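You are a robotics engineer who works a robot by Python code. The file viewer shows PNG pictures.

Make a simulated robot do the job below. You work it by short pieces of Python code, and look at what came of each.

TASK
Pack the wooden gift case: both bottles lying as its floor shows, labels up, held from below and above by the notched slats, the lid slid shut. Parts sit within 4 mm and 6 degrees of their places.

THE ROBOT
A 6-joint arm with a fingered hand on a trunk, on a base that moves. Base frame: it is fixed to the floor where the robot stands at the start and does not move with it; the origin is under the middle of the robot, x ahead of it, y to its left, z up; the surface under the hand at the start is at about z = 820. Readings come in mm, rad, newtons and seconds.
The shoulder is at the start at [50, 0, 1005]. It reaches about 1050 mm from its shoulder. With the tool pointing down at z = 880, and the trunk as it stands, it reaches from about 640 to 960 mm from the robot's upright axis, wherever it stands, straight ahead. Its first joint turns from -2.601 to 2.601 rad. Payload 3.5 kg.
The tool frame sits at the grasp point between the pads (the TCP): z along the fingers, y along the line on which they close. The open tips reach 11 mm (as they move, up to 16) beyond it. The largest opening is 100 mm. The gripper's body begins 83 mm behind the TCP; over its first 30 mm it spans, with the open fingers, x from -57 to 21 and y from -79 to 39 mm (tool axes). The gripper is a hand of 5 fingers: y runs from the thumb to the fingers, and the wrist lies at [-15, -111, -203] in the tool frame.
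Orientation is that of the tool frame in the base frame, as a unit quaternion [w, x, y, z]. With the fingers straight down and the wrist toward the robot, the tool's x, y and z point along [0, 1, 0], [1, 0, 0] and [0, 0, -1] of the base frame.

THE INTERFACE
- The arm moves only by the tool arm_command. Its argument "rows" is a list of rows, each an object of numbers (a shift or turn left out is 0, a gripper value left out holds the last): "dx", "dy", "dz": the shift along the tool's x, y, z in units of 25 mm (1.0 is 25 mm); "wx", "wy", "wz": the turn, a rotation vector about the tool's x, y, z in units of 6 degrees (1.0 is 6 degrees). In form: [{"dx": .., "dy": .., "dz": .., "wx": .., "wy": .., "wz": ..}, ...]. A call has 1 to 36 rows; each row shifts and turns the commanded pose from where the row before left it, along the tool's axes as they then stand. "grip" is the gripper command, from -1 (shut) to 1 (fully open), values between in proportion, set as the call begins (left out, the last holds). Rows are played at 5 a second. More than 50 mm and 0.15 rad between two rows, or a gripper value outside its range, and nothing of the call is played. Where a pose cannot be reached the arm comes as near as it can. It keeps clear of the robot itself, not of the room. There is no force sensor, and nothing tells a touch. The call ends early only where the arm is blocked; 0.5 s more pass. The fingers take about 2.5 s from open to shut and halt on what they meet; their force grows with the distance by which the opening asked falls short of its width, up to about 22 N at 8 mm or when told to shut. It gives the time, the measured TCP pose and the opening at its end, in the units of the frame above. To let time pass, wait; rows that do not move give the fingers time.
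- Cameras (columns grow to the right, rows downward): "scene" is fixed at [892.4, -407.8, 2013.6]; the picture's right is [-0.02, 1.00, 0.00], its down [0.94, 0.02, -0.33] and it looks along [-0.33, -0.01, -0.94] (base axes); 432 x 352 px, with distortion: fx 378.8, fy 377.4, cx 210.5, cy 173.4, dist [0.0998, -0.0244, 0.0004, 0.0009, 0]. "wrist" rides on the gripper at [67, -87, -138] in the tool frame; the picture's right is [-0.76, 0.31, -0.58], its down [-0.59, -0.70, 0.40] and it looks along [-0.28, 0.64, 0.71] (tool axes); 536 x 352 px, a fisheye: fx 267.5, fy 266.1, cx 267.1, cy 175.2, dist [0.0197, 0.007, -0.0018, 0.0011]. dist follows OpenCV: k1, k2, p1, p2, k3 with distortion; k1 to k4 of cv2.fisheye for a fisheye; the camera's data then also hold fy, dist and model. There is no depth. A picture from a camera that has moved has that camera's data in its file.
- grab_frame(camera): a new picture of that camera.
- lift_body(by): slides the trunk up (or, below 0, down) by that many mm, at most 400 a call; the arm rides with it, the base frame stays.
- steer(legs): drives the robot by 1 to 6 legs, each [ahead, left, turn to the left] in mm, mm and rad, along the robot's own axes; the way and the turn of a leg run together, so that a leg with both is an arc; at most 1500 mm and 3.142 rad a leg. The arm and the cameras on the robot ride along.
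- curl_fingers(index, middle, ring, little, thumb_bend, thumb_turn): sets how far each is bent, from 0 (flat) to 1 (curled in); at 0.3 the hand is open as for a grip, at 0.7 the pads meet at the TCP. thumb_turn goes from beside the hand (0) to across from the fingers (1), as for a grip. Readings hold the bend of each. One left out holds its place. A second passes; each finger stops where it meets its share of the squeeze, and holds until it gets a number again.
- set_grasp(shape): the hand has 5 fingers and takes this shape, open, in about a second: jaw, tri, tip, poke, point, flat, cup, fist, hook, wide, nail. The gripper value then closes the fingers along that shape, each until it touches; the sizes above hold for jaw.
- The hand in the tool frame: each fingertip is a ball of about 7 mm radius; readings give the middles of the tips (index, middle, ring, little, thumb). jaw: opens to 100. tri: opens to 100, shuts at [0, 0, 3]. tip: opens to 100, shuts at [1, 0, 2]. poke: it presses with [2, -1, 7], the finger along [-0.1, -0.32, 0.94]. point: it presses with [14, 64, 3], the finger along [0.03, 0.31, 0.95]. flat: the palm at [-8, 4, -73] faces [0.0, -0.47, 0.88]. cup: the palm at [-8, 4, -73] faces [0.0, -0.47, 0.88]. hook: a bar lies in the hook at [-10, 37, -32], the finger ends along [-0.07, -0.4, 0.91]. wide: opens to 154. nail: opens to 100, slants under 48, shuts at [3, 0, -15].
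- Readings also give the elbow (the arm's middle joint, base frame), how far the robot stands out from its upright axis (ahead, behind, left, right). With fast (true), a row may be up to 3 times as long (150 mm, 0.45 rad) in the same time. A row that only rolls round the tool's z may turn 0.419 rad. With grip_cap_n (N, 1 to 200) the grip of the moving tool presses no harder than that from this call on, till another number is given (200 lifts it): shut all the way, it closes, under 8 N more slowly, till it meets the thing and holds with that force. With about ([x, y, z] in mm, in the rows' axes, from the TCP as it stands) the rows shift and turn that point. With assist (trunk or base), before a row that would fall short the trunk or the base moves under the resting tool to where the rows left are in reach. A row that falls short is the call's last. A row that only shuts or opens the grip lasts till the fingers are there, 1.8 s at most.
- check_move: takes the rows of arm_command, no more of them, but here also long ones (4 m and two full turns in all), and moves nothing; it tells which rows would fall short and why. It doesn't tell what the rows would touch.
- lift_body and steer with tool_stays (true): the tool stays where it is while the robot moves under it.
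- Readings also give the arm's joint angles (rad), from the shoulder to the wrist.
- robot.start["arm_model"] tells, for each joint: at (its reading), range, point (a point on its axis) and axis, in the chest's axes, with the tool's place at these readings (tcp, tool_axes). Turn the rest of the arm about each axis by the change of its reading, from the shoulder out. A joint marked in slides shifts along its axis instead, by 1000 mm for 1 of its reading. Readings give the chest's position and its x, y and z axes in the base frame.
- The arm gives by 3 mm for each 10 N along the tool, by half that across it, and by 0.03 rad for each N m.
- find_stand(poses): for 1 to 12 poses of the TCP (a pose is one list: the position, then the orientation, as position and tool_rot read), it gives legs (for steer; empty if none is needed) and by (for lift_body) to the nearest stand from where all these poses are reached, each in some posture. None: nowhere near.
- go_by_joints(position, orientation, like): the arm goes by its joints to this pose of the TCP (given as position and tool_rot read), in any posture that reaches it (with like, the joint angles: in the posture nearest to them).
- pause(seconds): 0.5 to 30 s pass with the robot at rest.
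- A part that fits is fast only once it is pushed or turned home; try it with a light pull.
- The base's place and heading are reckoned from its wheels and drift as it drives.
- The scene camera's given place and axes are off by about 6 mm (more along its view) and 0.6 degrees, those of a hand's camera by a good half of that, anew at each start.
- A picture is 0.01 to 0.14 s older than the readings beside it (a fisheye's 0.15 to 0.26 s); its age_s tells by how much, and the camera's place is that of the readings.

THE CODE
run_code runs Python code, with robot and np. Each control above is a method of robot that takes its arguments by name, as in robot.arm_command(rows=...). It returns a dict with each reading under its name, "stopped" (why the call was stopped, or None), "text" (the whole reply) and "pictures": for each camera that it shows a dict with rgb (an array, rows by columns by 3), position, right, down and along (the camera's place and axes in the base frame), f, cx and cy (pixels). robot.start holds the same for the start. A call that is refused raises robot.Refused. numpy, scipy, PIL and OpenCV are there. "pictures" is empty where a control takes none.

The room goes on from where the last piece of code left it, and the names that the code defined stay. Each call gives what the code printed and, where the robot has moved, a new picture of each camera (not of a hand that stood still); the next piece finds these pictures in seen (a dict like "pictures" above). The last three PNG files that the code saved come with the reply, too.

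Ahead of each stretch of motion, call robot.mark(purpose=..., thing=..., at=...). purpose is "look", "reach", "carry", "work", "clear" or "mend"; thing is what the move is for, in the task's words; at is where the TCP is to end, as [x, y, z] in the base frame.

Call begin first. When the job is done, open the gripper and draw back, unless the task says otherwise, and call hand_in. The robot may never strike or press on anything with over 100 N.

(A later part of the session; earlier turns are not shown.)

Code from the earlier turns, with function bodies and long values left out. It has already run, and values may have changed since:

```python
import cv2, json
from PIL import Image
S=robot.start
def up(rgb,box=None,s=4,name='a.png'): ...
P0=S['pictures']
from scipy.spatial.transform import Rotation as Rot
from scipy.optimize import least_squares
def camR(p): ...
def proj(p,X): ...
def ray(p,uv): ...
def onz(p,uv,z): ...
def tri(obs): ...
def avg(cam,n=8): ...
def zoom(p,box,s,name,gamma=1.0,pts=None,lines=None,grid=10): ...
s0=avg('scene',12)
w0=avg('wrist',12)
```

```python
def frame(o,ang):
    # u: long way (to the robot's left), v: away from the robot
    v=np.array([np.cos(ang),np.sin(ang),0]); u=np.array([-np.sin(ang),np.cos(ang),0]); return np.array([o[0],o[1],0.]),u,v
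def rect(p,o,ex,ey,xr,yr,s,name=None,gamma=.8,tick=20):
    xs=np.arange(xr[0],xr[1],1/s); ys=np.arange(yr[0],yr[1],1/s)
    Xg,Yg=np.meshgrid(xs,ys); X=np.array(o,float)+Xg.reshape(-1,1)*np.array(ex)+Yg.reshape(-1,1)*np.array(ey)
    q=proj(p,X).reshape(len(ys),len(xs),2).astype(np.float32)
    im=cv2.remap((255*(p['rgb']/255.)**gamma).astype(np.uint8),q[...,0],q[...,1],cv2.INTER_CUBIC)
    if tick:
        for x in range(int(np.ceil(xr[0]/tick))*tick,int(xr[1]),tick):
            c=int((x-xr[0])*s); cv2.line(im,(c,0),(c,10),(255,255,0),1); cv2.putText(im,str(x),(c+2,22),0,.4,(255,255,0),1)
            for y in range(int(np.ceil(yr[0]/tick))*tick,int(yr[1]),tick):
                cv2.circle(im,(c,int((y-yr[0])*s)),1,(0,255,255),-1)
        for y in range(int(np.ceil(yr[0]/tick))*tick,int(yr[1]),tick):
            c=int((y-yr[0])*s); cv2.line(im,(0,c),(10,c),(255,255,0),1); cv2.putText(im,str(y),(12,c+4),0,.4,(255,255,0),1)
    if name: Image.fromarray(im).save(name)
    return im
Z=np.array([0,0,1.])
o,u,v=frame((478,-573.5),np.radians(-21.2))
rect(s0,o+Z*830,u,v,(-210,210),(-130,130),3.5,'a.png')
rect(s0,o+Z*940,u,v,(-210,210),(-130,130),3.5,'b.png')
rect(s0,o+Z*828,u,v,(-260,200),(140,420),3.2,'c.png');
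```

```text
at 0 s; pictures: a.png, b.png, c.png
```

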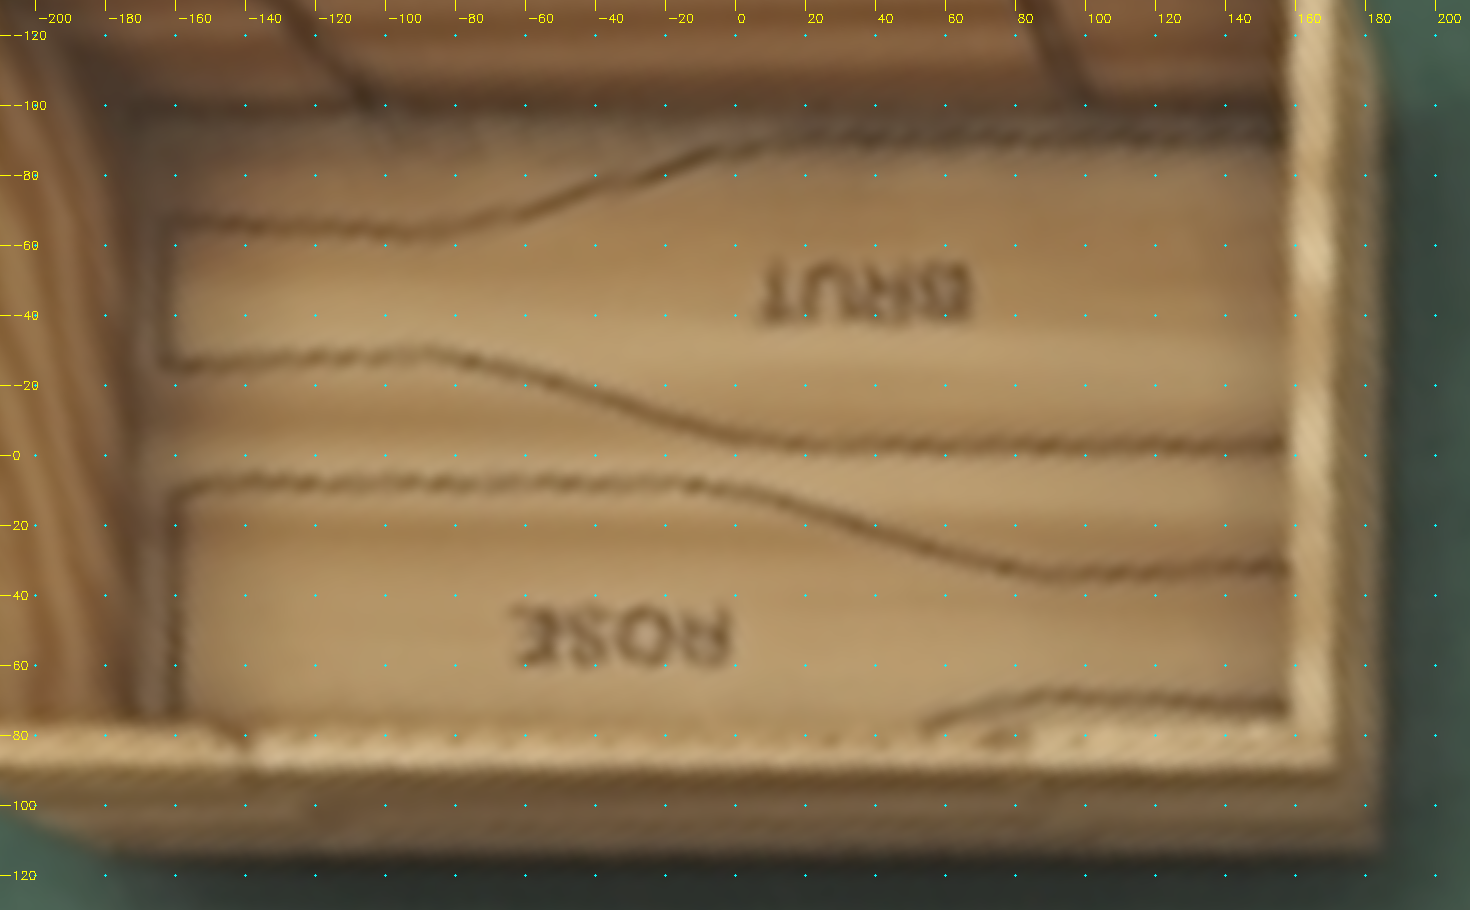

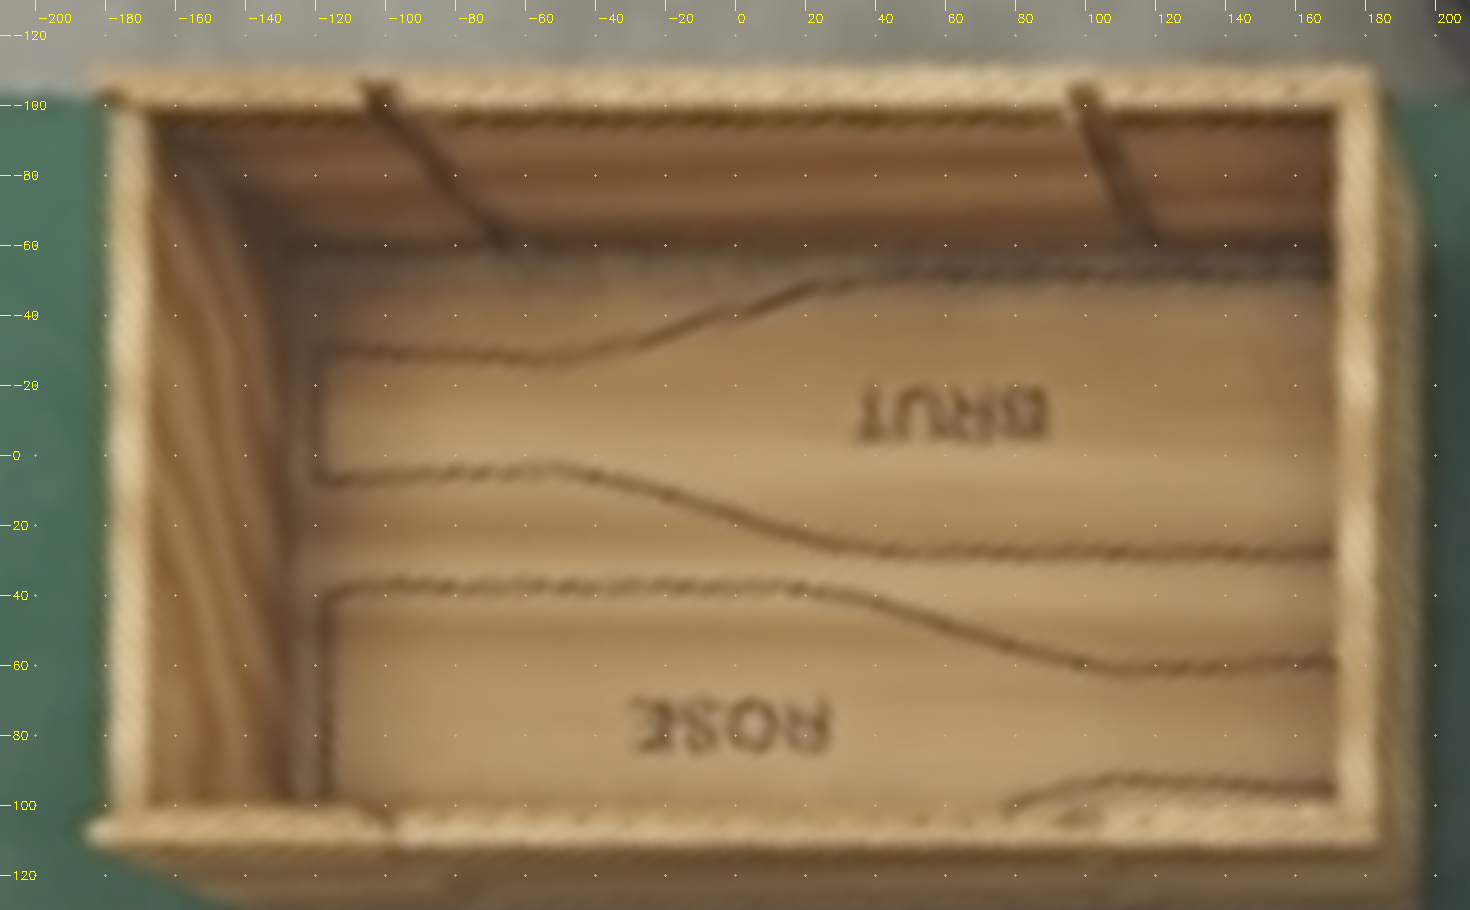

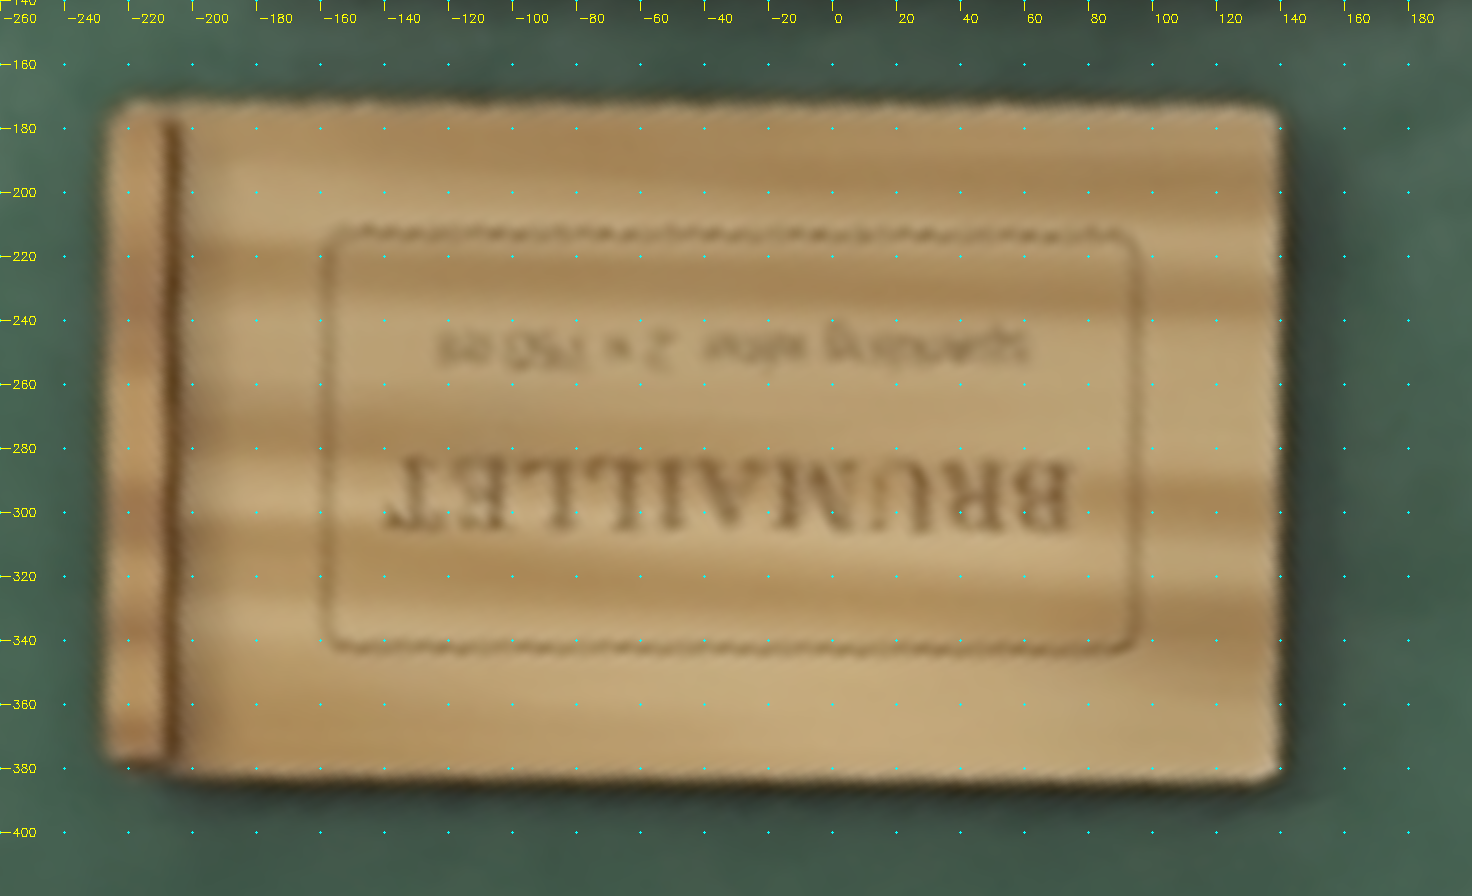

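```python
def q2R(q): return Rot.from_quat([q[1],q[2],q[3],q[0]]).as_matrix()
def R2q(R): q=Rot.from_matrix(R).as_quat(); return [q[3],q[0],q[1],q[2]]
R0=q2R(S['tool_rot']); p0=np.array(S['position'])
print('cam in tool',R0.T@(w0['position']-p0), '\n',camR(w0)@R0)
tips=p0+np.array(S['fingertips'])@R0.T
print(proj(w0,tips))
a=rect(w0,p0+R0[:,0]*8,R0[:,1],R0[:,2],(-100,100),(-130,40),4,None,.6)
b=rect(w0,p0+R0[:,0]*2,R0[:,1],R0[:,2],(-100,100),(-130,40),4,None,.6)
Image.fromarray(np.hstack([a,b])).save('a.png')
zoom(w0,(200,110,420,352),5,'b.png',.6,pts=tips)
zoom(s0,(235,120,335,270),8,'c.png',.6,pts=np.vstack([tips,p0+R0@[-15,-111,-203],w0['position']]))
AM=S['arm_model']
for k in ('point','axis'): print(np.array(AM[k]))
```

```text
cam in tool [  66.4  -86.  -137.7] 
 [[-0.76  0.31 -0.58]
 [-0.59 -0.7   0.4 ]
 [-0.28  0.64  0.71]]
[[279.73 164.21]
 [292.24 177.41]
 [310.46 186.99]
 [341.39 191.89]
 [226.95 309.31]]
[[  50.6   -0.1 -129.7]
 [  50.7   -0.1    0.3]
 [ 340.6 -142.1  159.5]
 [ 509.  -224.6  252. ]
 [ 509.  -224.6  252. ]
 [ 589.6 -264.   296.2]
 [ 628.7 -264.   244.3]]
[[-0.    0.   -1.  ]
 [-0.44 -0.9   0.  ]
 [ 0.    0.    0.  ]
 [ 0.81 -0.39  0.44]
 [ 0.81 -0.39  0.44]
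 [-0.32 -0.92 -0.24]
 [ 0.6   0.   -0.8 ]]
at 0 s; pictures: a.png, b.png, c.png
```

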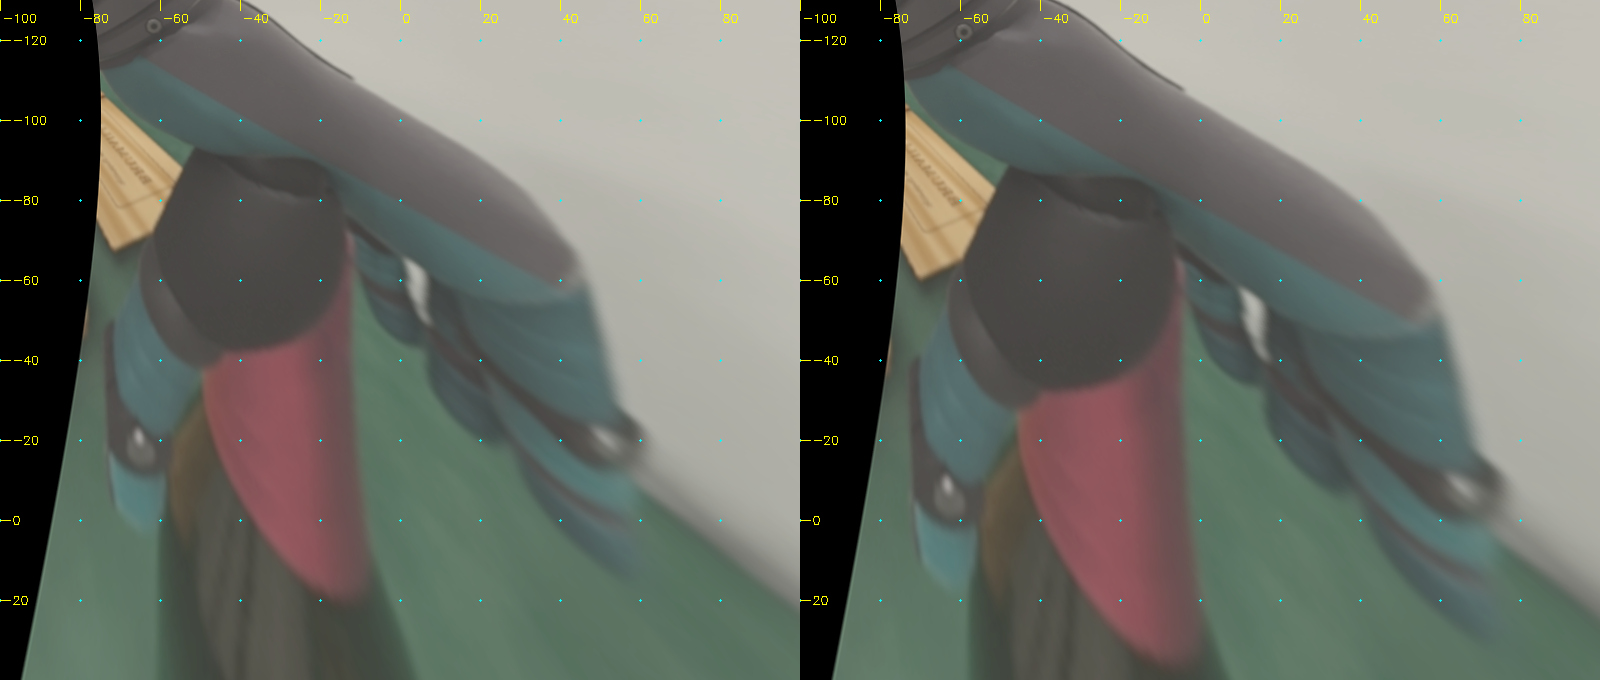

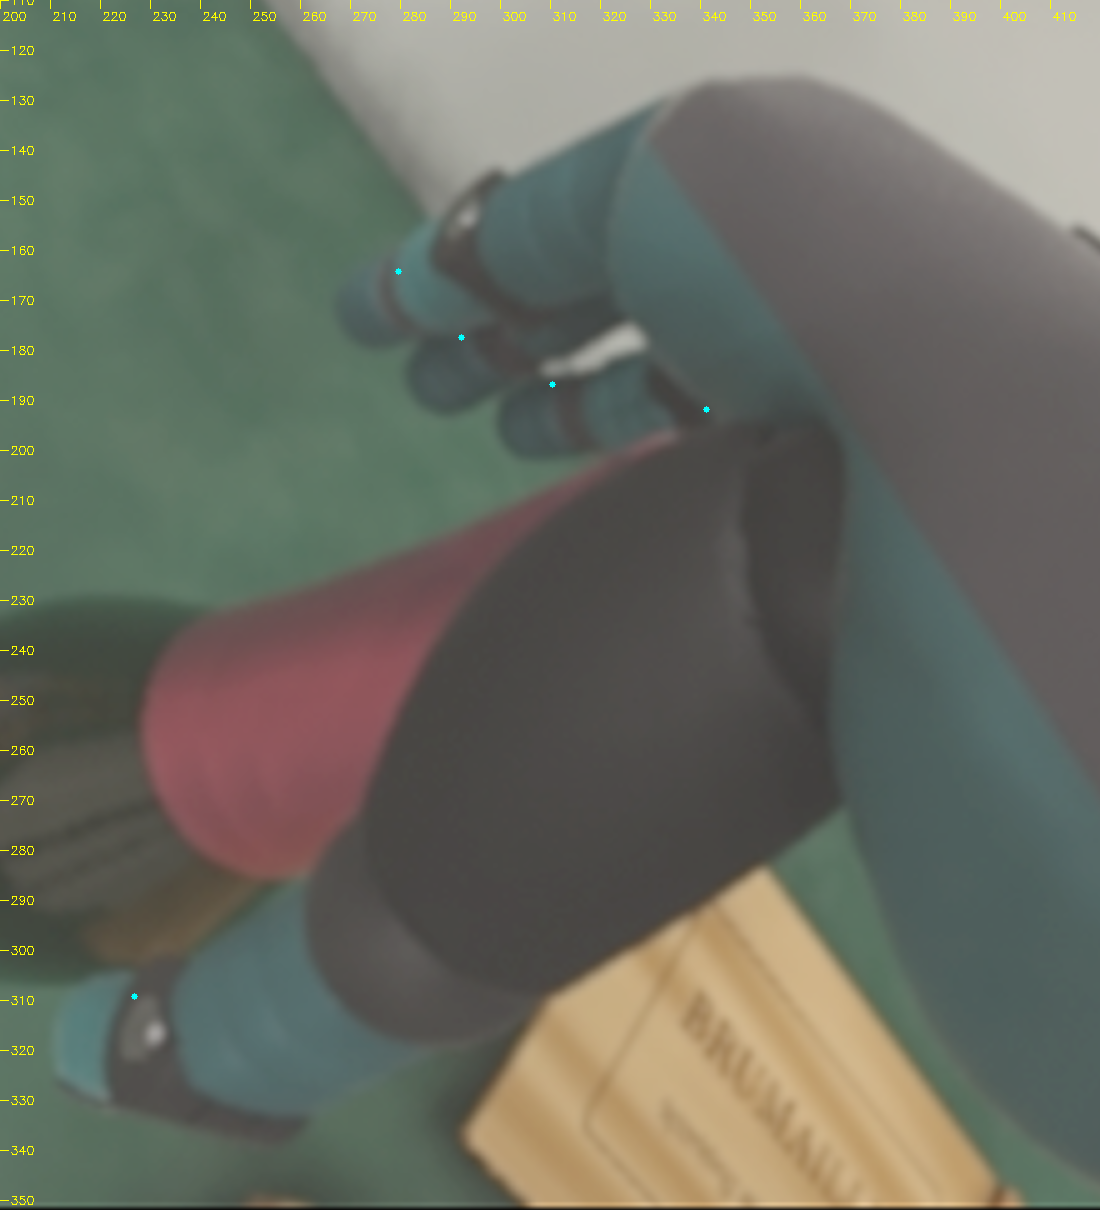

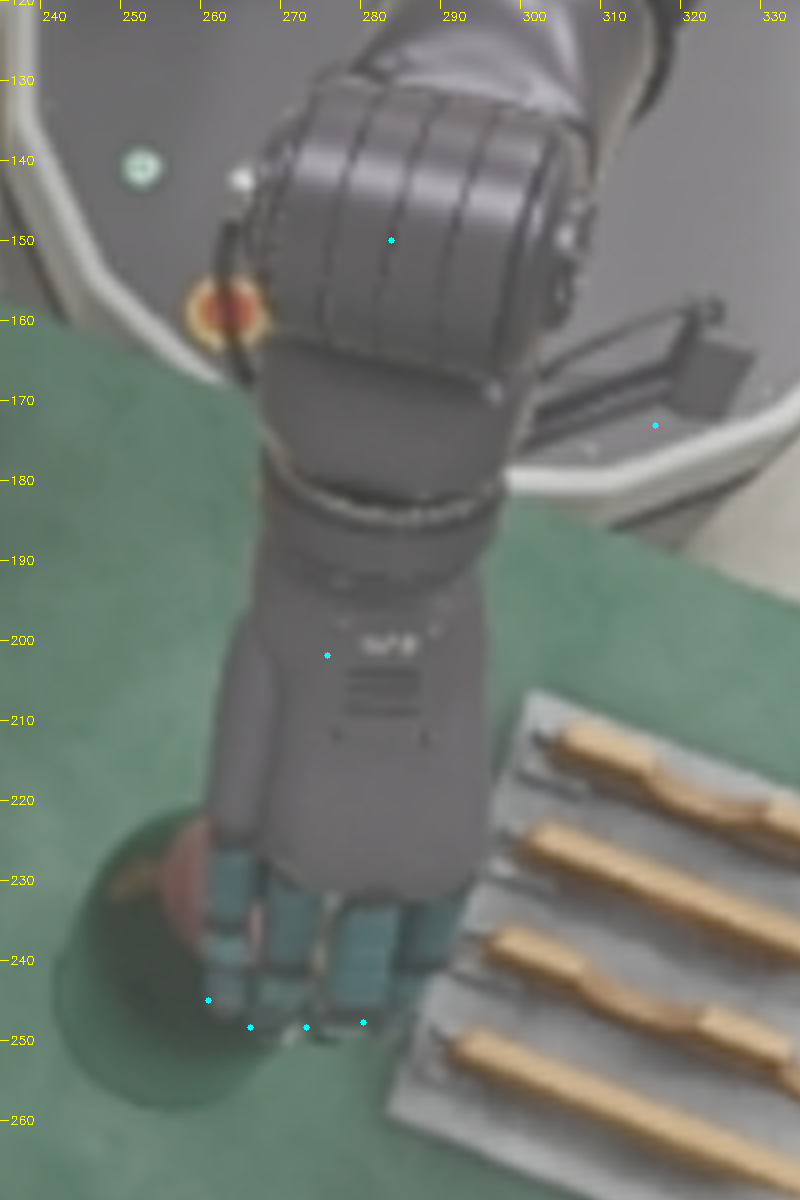

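```python
from scipy.spatial.transform import Slerp
from scipy.interpolate import CubicSpline, PchipInterpolator
Q0=np.array(AM['at']); AX=np.array(AM['axis']); PT=np.array(AM['point']); RG=np.array(AM['range'])
AX=AX/np.maximum(np.linalg.norm(AX,axis=1),1e-9)[:,None]
RT0=np.array(AM['tool_axes']).T
def fk(q):
    R=np.eye(3); t=np.zeros(3)
    for i in range(7):
        d=q[i]-Q0[i]
        if i==2: continue
        if i==3: t=t+R@(AX[i]*1000*d); continue
        Ri=Rot.from_rotvec(AX[i]*d).as_matrix(); t=t+R@(PT[i]-Ri@PT[i]); R=R@Ri
    return R@np.array(AM['tcp'])+t,R@RT0
def Rz(a): return Rot.from_rotvec([0,0,a]).as_matrix()
def Rv(ax,deg): return Rot.from_rotvec(np.array(ax,float)/np.linalg.norm(ax)*np.radians(deg)).as_matrix()
def ik(p,R,base=(0,0,0),zc=1003.8,q=None):
    B=Rz(base[2]); pl=B.T@(np.array(p)-[base[0],base[1],zc]); Rl=B.T@R
    q=np.array(Q0 if q is None else q,float); idx=[0,1,3,4,5,6]
    def f(x):
        qq=q.copy(); qq[idx]=x; a,b=fk(qq); return np.r_[(a-pl)/300,Rot.from_matrix(b@Rl.T).as_rotvec()]
    r=least_squares(f,q[idx],method='lm'); q[idx]=r.x; return q
def margin(q):
    m=np.minimum(q-RG[:,0],RG[:,1]-q); m[2]=9; m[3]*=4; return m
def Rdown(hdeg):
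    h=np.radians(hdeg); y=np.array([np.cos(h),np.sin(h),0]); z=-Z; return np.c_[np.cross(y,z),y,z]
def path(p_a,R_a,wps,vmax=35,wmax=0.11,ease=True):
    Ps=[np.array(p_a,float)]+[np.array(w[0],float) for w in wps]; Rs=[R_a]+[w[1] for w in wps]
    c=[0]
    for i in range(1,len(Ps)):
        c.append(c[-1]+max(np.linalg.norm(Ps[i]-Ps[i-1])/vmax,Rot.from_matrix(Rs[i]@Rs[i-1].T).magnitude()/wmax,1e-3))
    c=np.array(c); fp=PchipInterpolator(c,np.array(Ps)) if len(Ps)>2 else (lambda s:Ps[0]+np.outer(s/c[-1],Ps[1]-Ps[0]))
    sl=Slerp(c,Rot.from_matrix(np.array(Rs)))
    n=int(np.ceil(c[-1]))+(2 if ease and c[-1]>1.5 else 0); n=max(n,1)
    w=np.ones(n)
    if ease and n>=4: w[0]=w[-1]=.35; w[1]=w[-2]=.75
    s=np.minimum(np.cumsum(w)/w.sum()*c[-1],c[-1])
    return list(zip(fp(s),sl(s).as_matrix()))
def torows(p,R,poses):
    rows=[]
    for pn,Rn in poses:
        d=R.T@(pn-p)/25; w=Rot.from_matrix(R.T@Rn).as_rotvec()/np.radians(6)
        rows.append(dict(zip(('dx','dy','dz','wx','wy','wz'),map(float,np.r_[d,w])))); p,R=pn,Rn
    return rows
class St: pass
st=St(); st.r=S; st.p=p0.copy(); st.R=R0.copy(); st.cp=p0.copy(); st.cR=R0.copy()
def upd(r,show=True):
    st.r=r; st.p=np.array(r['position']); st.R=q2R(r['tool_rot'])
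    if show:
        print('t',r['time'],'stopped',r['stopped'],'pos',st.p,'err',st.p-st.cp,'rot err deg',np.degrees(Rot.from_matrix(st.R@st.cR.T).as_rotvec()),'gap',r['finger_gap'])
        print(' q',r['joint angles'],'chest',r['chest position'],'base',r['robot x, y, heading'])
        print(' tips',r['fingertips'],'bend',r['bend'])
    return r
def simul(poses,base=None,zc=None,q=None,quiet=False):
    q=np.array(st.r['joint angles'] if q is None else q); base=st.r['robot x, y, heading'] if base is None else base; zc=st.r['chest position'][2] if zc is None else zc
    qs=[]
    for p,R in poses: q=ik(p,R,base,zc,q); qs.append(q)
    qs=np.array(qs); m=np.min([margin(x) for x in qs],0)
    if not quiet: print('n',len(poses),'min margins',m,'min|q6|',np.abs(qs[:,5]).min().round(2),'end q',qs[-1],'max step',np.abs(np.diff(qs,axis=0)).max(0) if len(qs)>1 else 0)
    return qs
def play(poses,**kw):
    rows=torows(st.cp,st.cR,poses)
    for i in range(0,len(rows),36):
        r=robot.arm_command(rows=rows[i:i+36],**kw); st.cp,st.cR=poses[min(i+36,len(rows))-1]
        upd(r,i+36>=len(rows) or r['stopped'] is not None)
        if r['stopped']: print(r['text']); break
    return r
def go(wps,vmax=35,wmax=.11,**kw): return play(path(st.cp,st.cR,wps,vmax,wmax),**kw)
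oc,U,V=frame((478,-573.5),np.radians(-21.2))
for zc in (1003.8,1110,1210):
    print('chest',zc)
    for nm,p,h in [('slat1',(635,-55,868),-21),('slat4',(752,-100,868),-21),('A',oc+100*U+Z*868,69),('A hi',oc+100*U+Z*1010,69),('B',oc-100*U+Z*868,-111),('B hi',oc-100*U+Z*1010,-111)]:
        qs=simul(path(p0,R0,[(np.array(p,float),Rdown(h))],80,.3),zc=zc,quiet=True); print('  ',nm,qs[-1],margin(qs[-1]).min().round(2))
print(onz(s0,(256.2,244.7),820),onz(s0,(212,277),1142),onz(s0,(212,286.5),820))
```

```text
chest 1003.8
   slat1 [ 0.06  1.71  0.    0.   -0.2  -1.09  0.34] 0.02
   slat4 [ 0.13  1.68  0.    0.12 -0.16 -1.06  0.27] 0.5
   A [ 0.93  1.66  0.    0.26  0.59 -1.97 -1.99] 0.03
   A hi [ 0.93  1.85  0.    0.29  0.64 -2.13 -1.87] -0.12
   B [ 0.93  1.67  0.    0.22 -0.55 -1.33  1.05] 0.43
   B hi [ 0.93  1.86  0.    0.25 -0.54 -1.49  0.95] 0.33
chest 1110
   slat1 [ 0.06  1.49  0.    0.   -0.23 -0.88  0.39] 0.0
   slat4 [ 0.13  1.51  0.    0.12 -0.19 -0.88  0.31] 0.49
   A [ 0.93  1.52  0.    0.26  0.56 -1.85 -2.07] 0.15
   A hi [ 0.93  1.71  0.    0.26  0.6  -2.01 -1.96] -0.01
   B [ 0.93  1.52  0.    0.22 -0.58 -1.2   1.14] 0.44
   B hi [ 0.93  1.72  0.    0.23 -0.55 -1.37  1.03] 0.42
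chest 1210
   slat1 [ 0.06  1.29  0.    0.02 -0.29 -0.68  0.47] 0.08
   slat4 [ 0.13  1.34  0.    0.14 -0.22 -0.72  0.36] 0.54
   A [ 0.93  1.38  0.    0.27  0.54 -1.74 -2.14] 0.24
   A hi [ 0.93  1.57  0.    0.26  0.57 -1.9  -2.04] 0.11
   B [ 0.93  1.37  0.    0.23 -0.62 -1.08  1.23] 0.39
   B hi [ 0.93  1.58  0.    0.22 -0.57 -1.25  1.1 ] 0.45
[[ 703.18 -269.    820.  ]] [[ 827.08 -405.8  1142.  ]] [[ 830.19 -404.58  820.  ]]
at 0 s; pictures: none, as the robot has not moved
```

```python
def unwrap(p,c,r,ar,zr,s,name=None,gamma=.7):
    A=np.radians(np.arange(ar[0],ar[1],1/s)); zs=np.arange(zr[1],zr[0],-1/s)
    Ag,Zg=np.meshgrid(A,zs); X=np.c_[c[0]+r*np.cos(Ag.ravel()),c[1]+r*np.sin(Ag.ravel()),Zg.ravel()]
    q=proj(p,X).reshape(len(zs),len(A),2).astype(np.float32)
    im=cv2.remap((255*(p['rgb']/255.)**gamma).astype(np.uint8),q[...,0],q[...,1],cv2.INTER_CUBIC)
    for a in range(int(np.ceil(ar[0]/10))*10,int(ar[1]),10):
        x=int((a-ar[0])*s); cv2.line(im,(x,0),(x,10),(255,255,0),1); cv2.putText(im,str(a),(x+2,22),0,.4,(255,255,0),1)
    for z in range(int(np.ceil(zr[0]/20))*20,int(zr[1]),20):
        y=int((zr[1]-z)*s); cv2.line(im,(0,y),(10,y),(255,255,0),1); cv2.putText(im,str(z),(12,y+4),0,.4,(255,255,0),1)
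    if name: Image.fromarray(im).save(name)
    return im
# rough wrist offset from the finger tips
def corr(p,t=(0,0,0),w=(0,0,0)):
    q=dict(p); C=camR(p); q['position']=p['position']+np.array(t)@C
    C2=Rot.from_rotvec(np.radians(w)).as_matrix().T@C; q['right'],q['down'],q['along']=C2; return q
PROF=np.array([(0,41),(4,44),(145,44),(165,42),(185,37),(205,30),(225,23),(250,17.3),(322,20.5)])
def rings(c,hs=(4,145,205,250,322),z0=820):
    a=np.linspace(0,2*np.pi,25); return [np.c_[c[0]+np.interp(h,*PROF.T)*np.cos(a),c[1]+np.interp(h,*PROF.T)*np.sin(a),0*a+z0+h] for h in hs]
wc=corr(w0,(3,-4.5,0))
zoom(wc,(130,170,420,352),5,'a.png',.6,lines=rings((703,-267)))
unwrap(wc,(703,-267),44,(40,240),(820,990),5,'b.png');
```

```text
at 0 s; pictures: a.png, b.png
```

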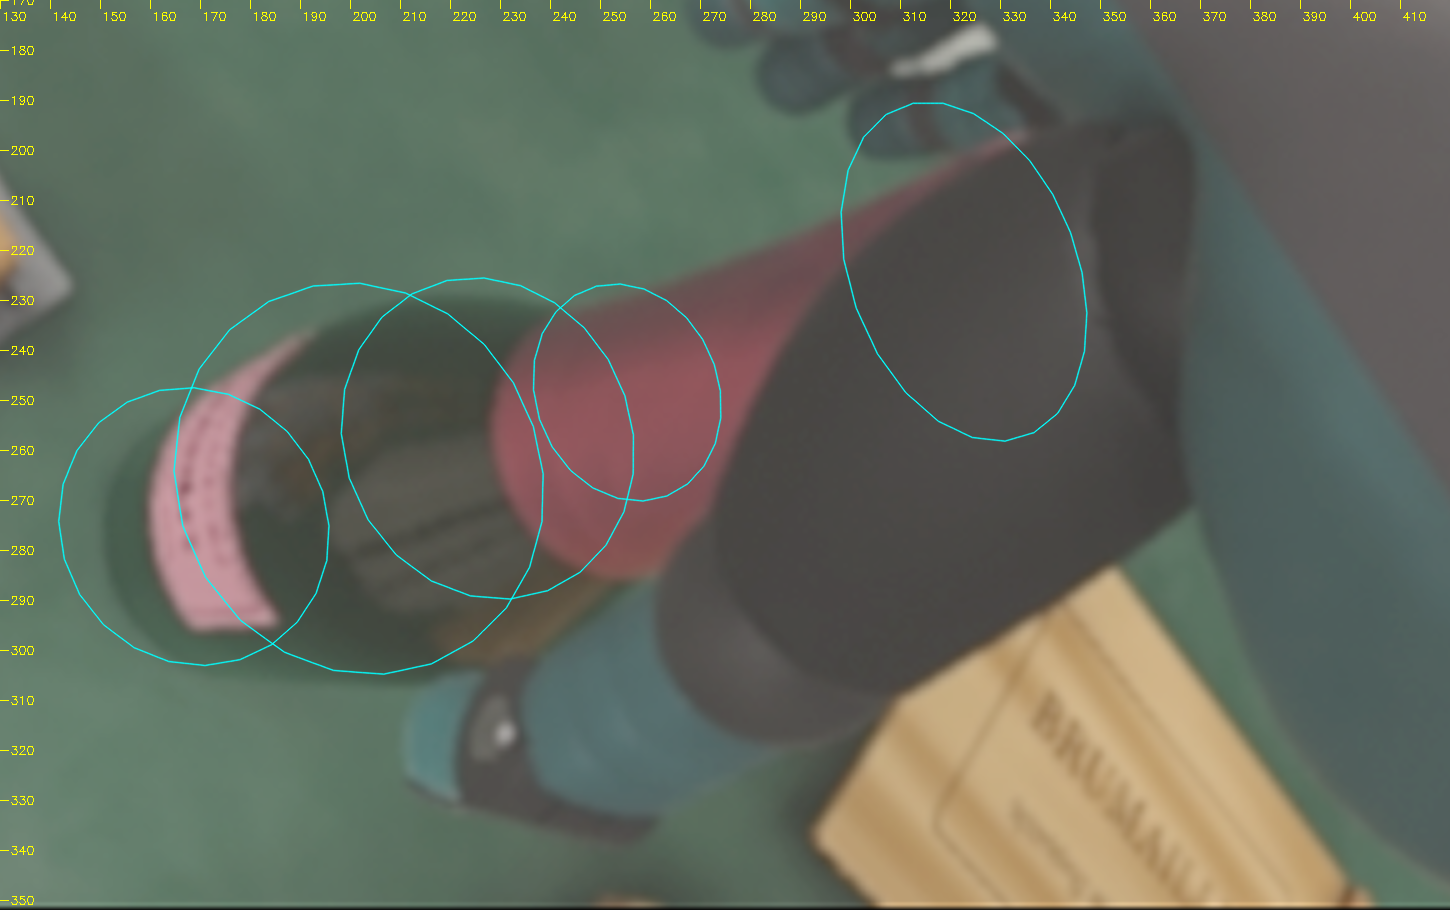

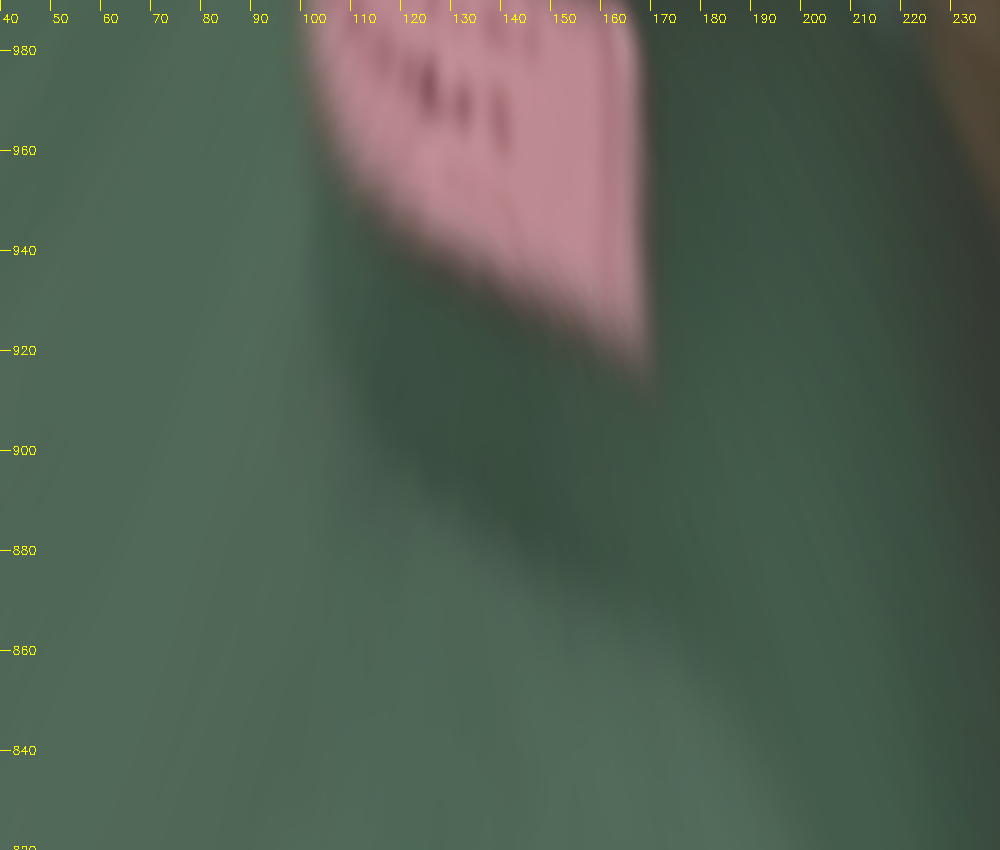

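```python
robot.mark(purpose='reach',thing='lower notched slat',at=[635,-60,900])
r=robot.lift_body(by=195); st.cp=st.cp+[0,0,195]; upd(r)
w1=avg('wrist',8); s1=avg('scene',8); w1['tool']=(st.p.copy(),st.R.copy()); w0['tool']=(p0,R0)
r=robot.set_grasp(shape='tri'); upd(r)
up(w1['rgb'],None,3,'a.png');
```

```text
t 2.9 stopped None pos [ 700.2 -248.2 1293.6] err [ 2.   1.7 -0.9] rot err deg [0. 0. 0.] gap 99.6
 q [0.456, 2.03, 0.0, 0.188, 0.269, -1.438, -0.408] chest [-1.1, 0.0, 1200.6] base [-3.2, 2.3, -0.001]
 tips [[5.6, 55.2, 0.2], [-10.7, 56.4, 4.1], [-27.8, 57.4, 0.5], [-42.9, 53.1, -20.9], [0.2, -58.3, 2.8]] bend [0.3, 0.3, 0.3, 0.3, 0.3, 0.98]
t 3.8 stopped None pos [ 700.1 -248.2 1294. ] err [ 1.9  1.7 -0.5] rot err deg [-0.08 -0.08  0.  ] gap 100.0
 q [0.456, 2.03, 0.0, 0.188, 0.269, -1.438, -0.408] chest [-1.1, 0.0, 1200.6] base [-3.2, 2.3, -0.001]
 tips [[8.3, 55.0, 0.0], [-8.7, 57.6, 4.1], [-23.9, -15.4, -37.0], [-34.5, -13.8, -41.4], [0.2, -58.3, 2.8]] bend [0.31, 0.3, 0.91, 0.91, 0.29, 0.98]
at 4 s; pictures: scene, wrist, a.png
```

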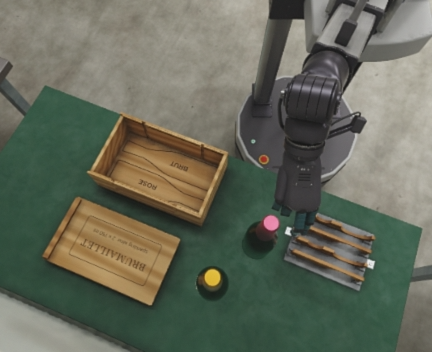

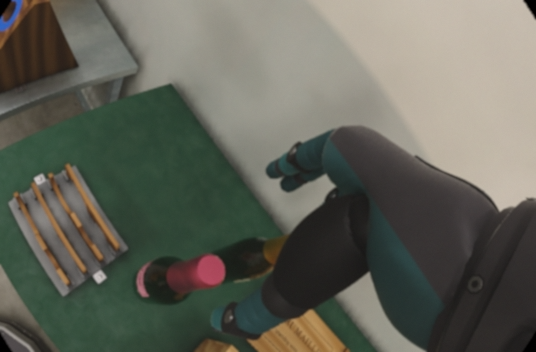

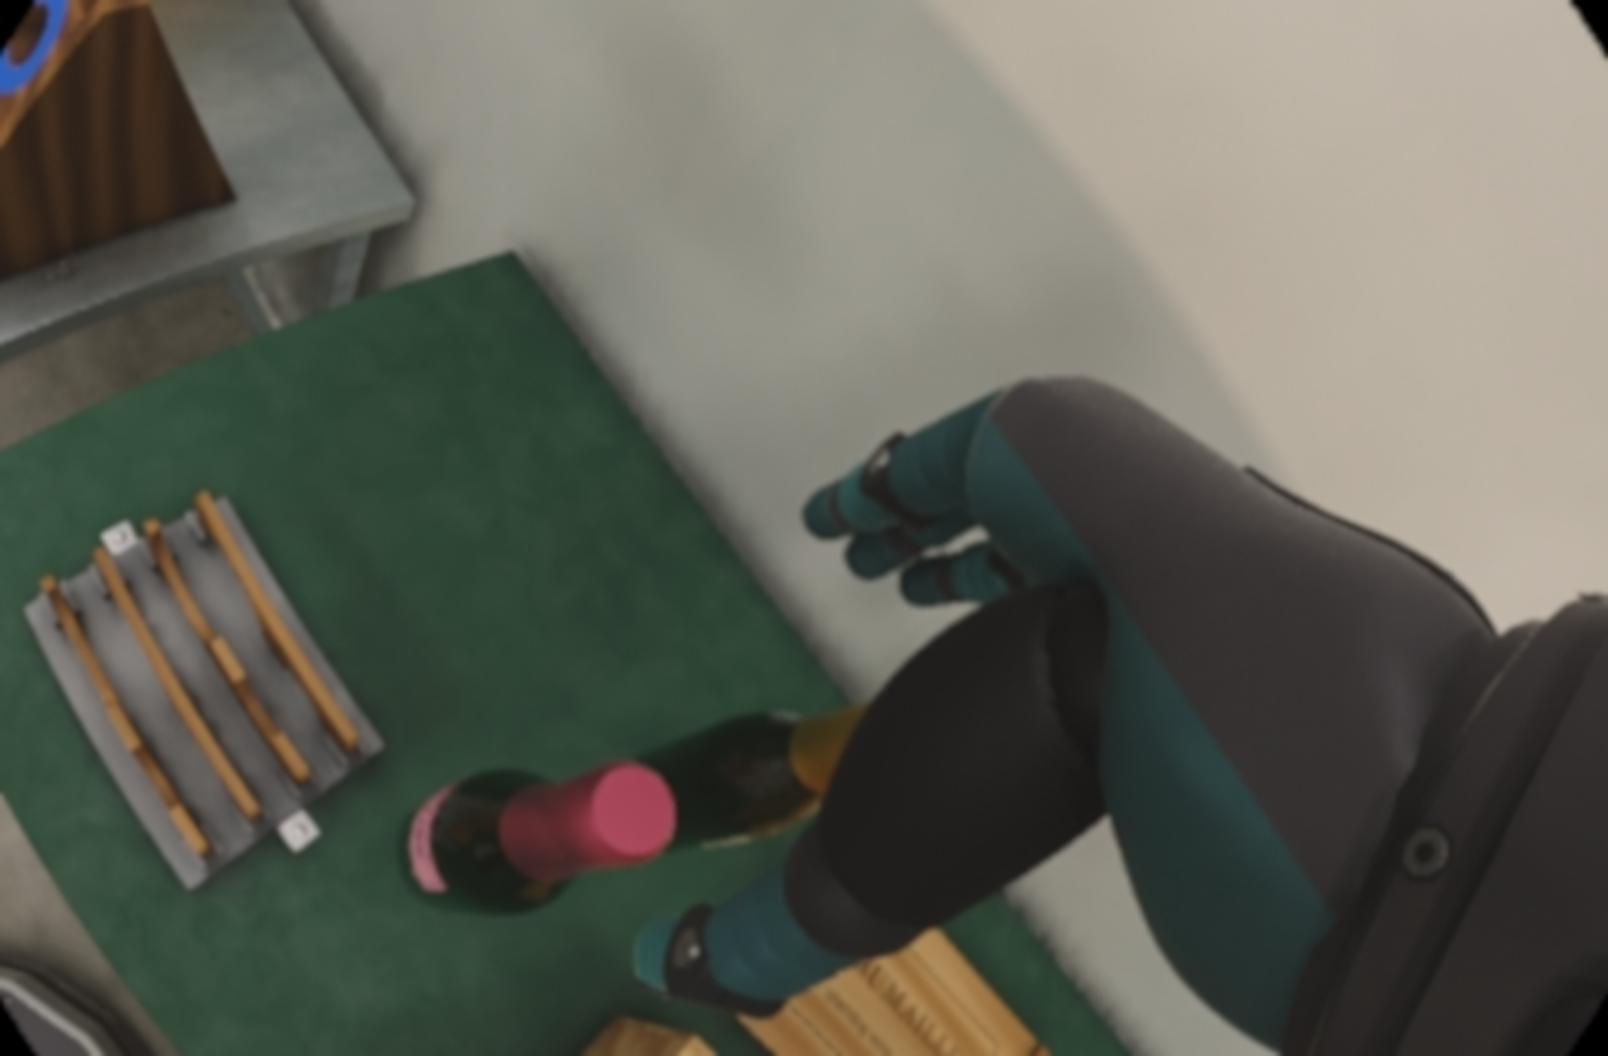

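```python
robot.mark(purpose='reach',thing='lower notched slat',at=[634,-62,960])
poses=path(st.cp,st.cR,[((660,-120,1215),Rdown(-10)),((636,-64,1060),Rdown(-20)),((634,-62,960),Rdown(-21))],40)
simul(poses)
r=play(poses,grip=-0.4)
def snap(n=8):
    w=avg('wrist',n); s=avg('scene',n)
    for p in (w,s): p['tool']=(st.p.copy(),st.R.copy()); p['cmd']=(st.cp.copy(),st.cR.copy()); p['r']={k:v for k,v in st.r.items() if k not in('pictures','text')}
    return w,s
w2,s2=snap()
up(w2['rgb'],None,3,'a.png');
```

```text
n 13 min margins [ 2.13  0.38  9.   -0.    2.61  0.57  2.62] min|q6| 0.88 end q [ 0.08  1.49  0.    0.   -0.22 -0.88  0.37] max step [0.06 0.08 0.   0.03 0.06 0.07 0.09]
t 7.2 stopped None pos [ 640.   -61.2 1038.1] err [ 6.   0.8 78.1] rot err deg [-0.13  0.19  0.64] gap 29.5
 q [0.077, 1.655, 0.0, 0.005, -0.192, -1.04, 0.319] chest [-1.3, -0.1, 1199.9] base [-3.2, 2.3, -0.001]
 tips [[9.6, 22.0, 4.1], [-8.5, 22.2, 3.7], [-23.6, -16.8, -40.4], [-33.7, -15.6, -47.8], [0.7, -23.0, 2.7]] bend [0.58, 0.58, 0.94, 0.95, 0.58, 1.0]
at 7 s; pictures: scene, wrist, a.png
```

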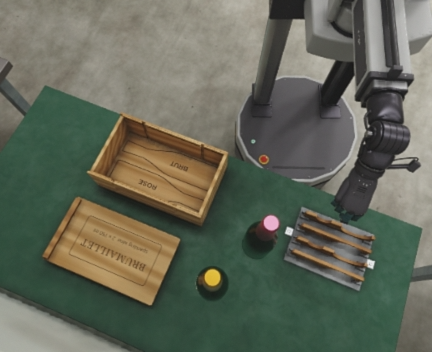

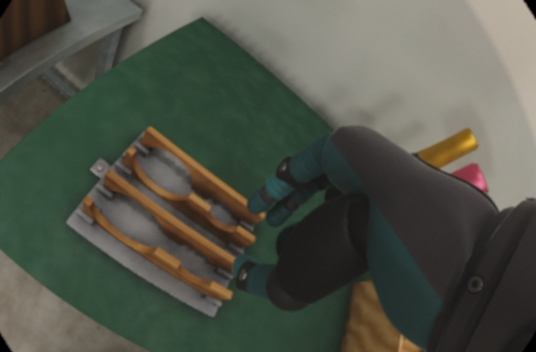

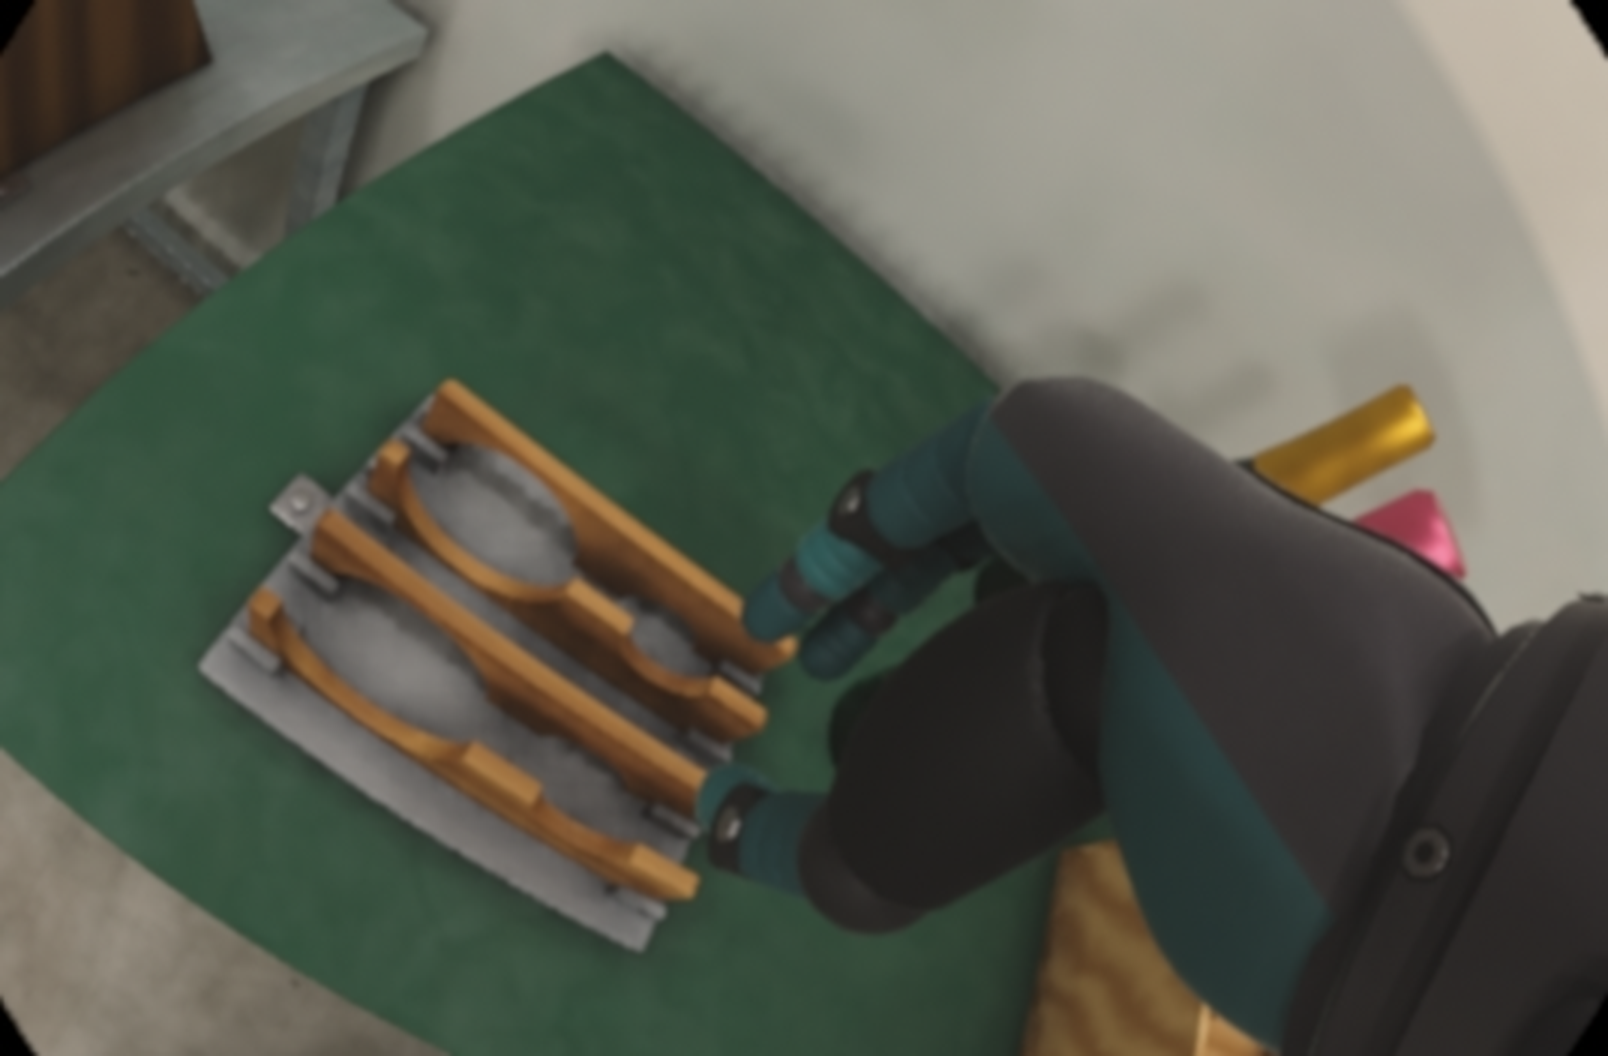

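```python
print(r['text']); print({k:v for k,v in r.items() if k not in('text','pictures')})
for p,R in poses: print(p)
```

```text
time: 7.2
position: [640.0, -61.2, 1038.1]
tool_rot: [0.0, 0.821, 0.571, -0.002]
finger_gap: 29.5
shape: tri
bend: [0.58, 0.58, 0.94, 0.95, 0.58, 1.0]
fingertips: [[9.6, 22.0, 4.1], [-8.5, 22.2, 3.7], [-23.6, -16.8, -40.4], [-33.7, -15.6, -47.8], [0.7, -23.0, 2.7]]
joint angles: [0.077, 1.655, 0.0, 0.005, -0.192, -1.04, 0.319]
elbow: [432.0, -32.3, 1232.7]
out of reach, approached as far as the arm can: row 11 (row 11: joint 3 at its end (1 is at the shoulder); short by 38.0 mm and 0.0 rad)
joints allow a turn about the tool's z of: [1.745, -1.396]
trunk travel left (down, up): [-695.0, 15.0]
robot x, y, heading: [-3.2, 2.3, -0.001]
stands out: [692.0, 310.0, 310.0, 310.0]
chest position: [-1.3, -0.1, 1199.9]
chest axes: [[1.0, 0.0, 0.0008], [0.0, 1.0, -0.0006], [-0.0008, 0.0006, 1.0]]
{'stopped': None, 'time': 7.2, 'position': [640.0, -61.2, 1038.1], 'tool_rot': [0.0, 0.821, 0.571, -0.002], 'finger_gap': 29.5, 'shape': 'tri', 'bend': [0.58, 0.58, 0.94, 0.95, 0.58, 1.0], 'fingertips': [[9.6, 22.0, 4.1], [-8.5, 22.2, 3.7], [-23.6, -16.8, -40.4], [-33.7, -15.6, -47.8], [0.7, -23.0, 2.7]], 'joint angles': [0.077, 1.655, 0.0, 0.005, -0.192, -1.04, 0.319], 'elbow': [432.0, -32.3, 1232.7], 'out of reach, approached as far as the arm can': 'row 11 (row 11: joint 3 at its end (1 is at the shoulder); short by 38.0 mm and 0.0 rad)', "joints allow a turn about the tool's z of": [1.745, -1.396], 'trunk travel left (down, up)': [-695.0, 15.0], 'robot x, y, heading': [-3.2, 2.3, -0.001], 'stands out': [692.0, 310.0, 310.0, 310.0], 'chest position': [-1.3, -0.1, 1199.9], 'chest axes': [[1.0, 0.0, 0.0008], [0.0, 1.0, -0.0006], [-0.0008, 0.0006, 1.0]]}
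[ 694.38 -235.95 1290.23]
[ 686.5  -207.31 1279.26]
[ 676.72 -172.68 1261.21]
[ 667.94 -143.41 1239.96]
[ 660.36 -120.95 1216.27]
[ 653.33 -102.93 1187.94]
[ 646.51  -86.45 1153.41]
[ 640.73  -73.32 1115.47]
[ 636.88  -65.39 1076.95]
[ 635.35  -63.32 1039.91]
[ 634.42  -62.39 1002.29]
[634.05 -62.04 973.54]
[634. -62. 960.]
at 7 s; pictures: none, as the robot has not moved
```

```python
st.cp=st.p.copy(); st.cR=Rdown(-20.4); w2['cmd']=None; s2['cmd']=None
s1['tool']=w1['tool']
zoom(w2,(55,115,285,325),6,'a.png',.75)
zoom(s2,(275,195,390,300),11,'b.png',.8)
zoom(w1,(0,150,140,305),8,'c.png',.7);
```

```text
at 7 s; pictures: a.png, b.png, c.png
```

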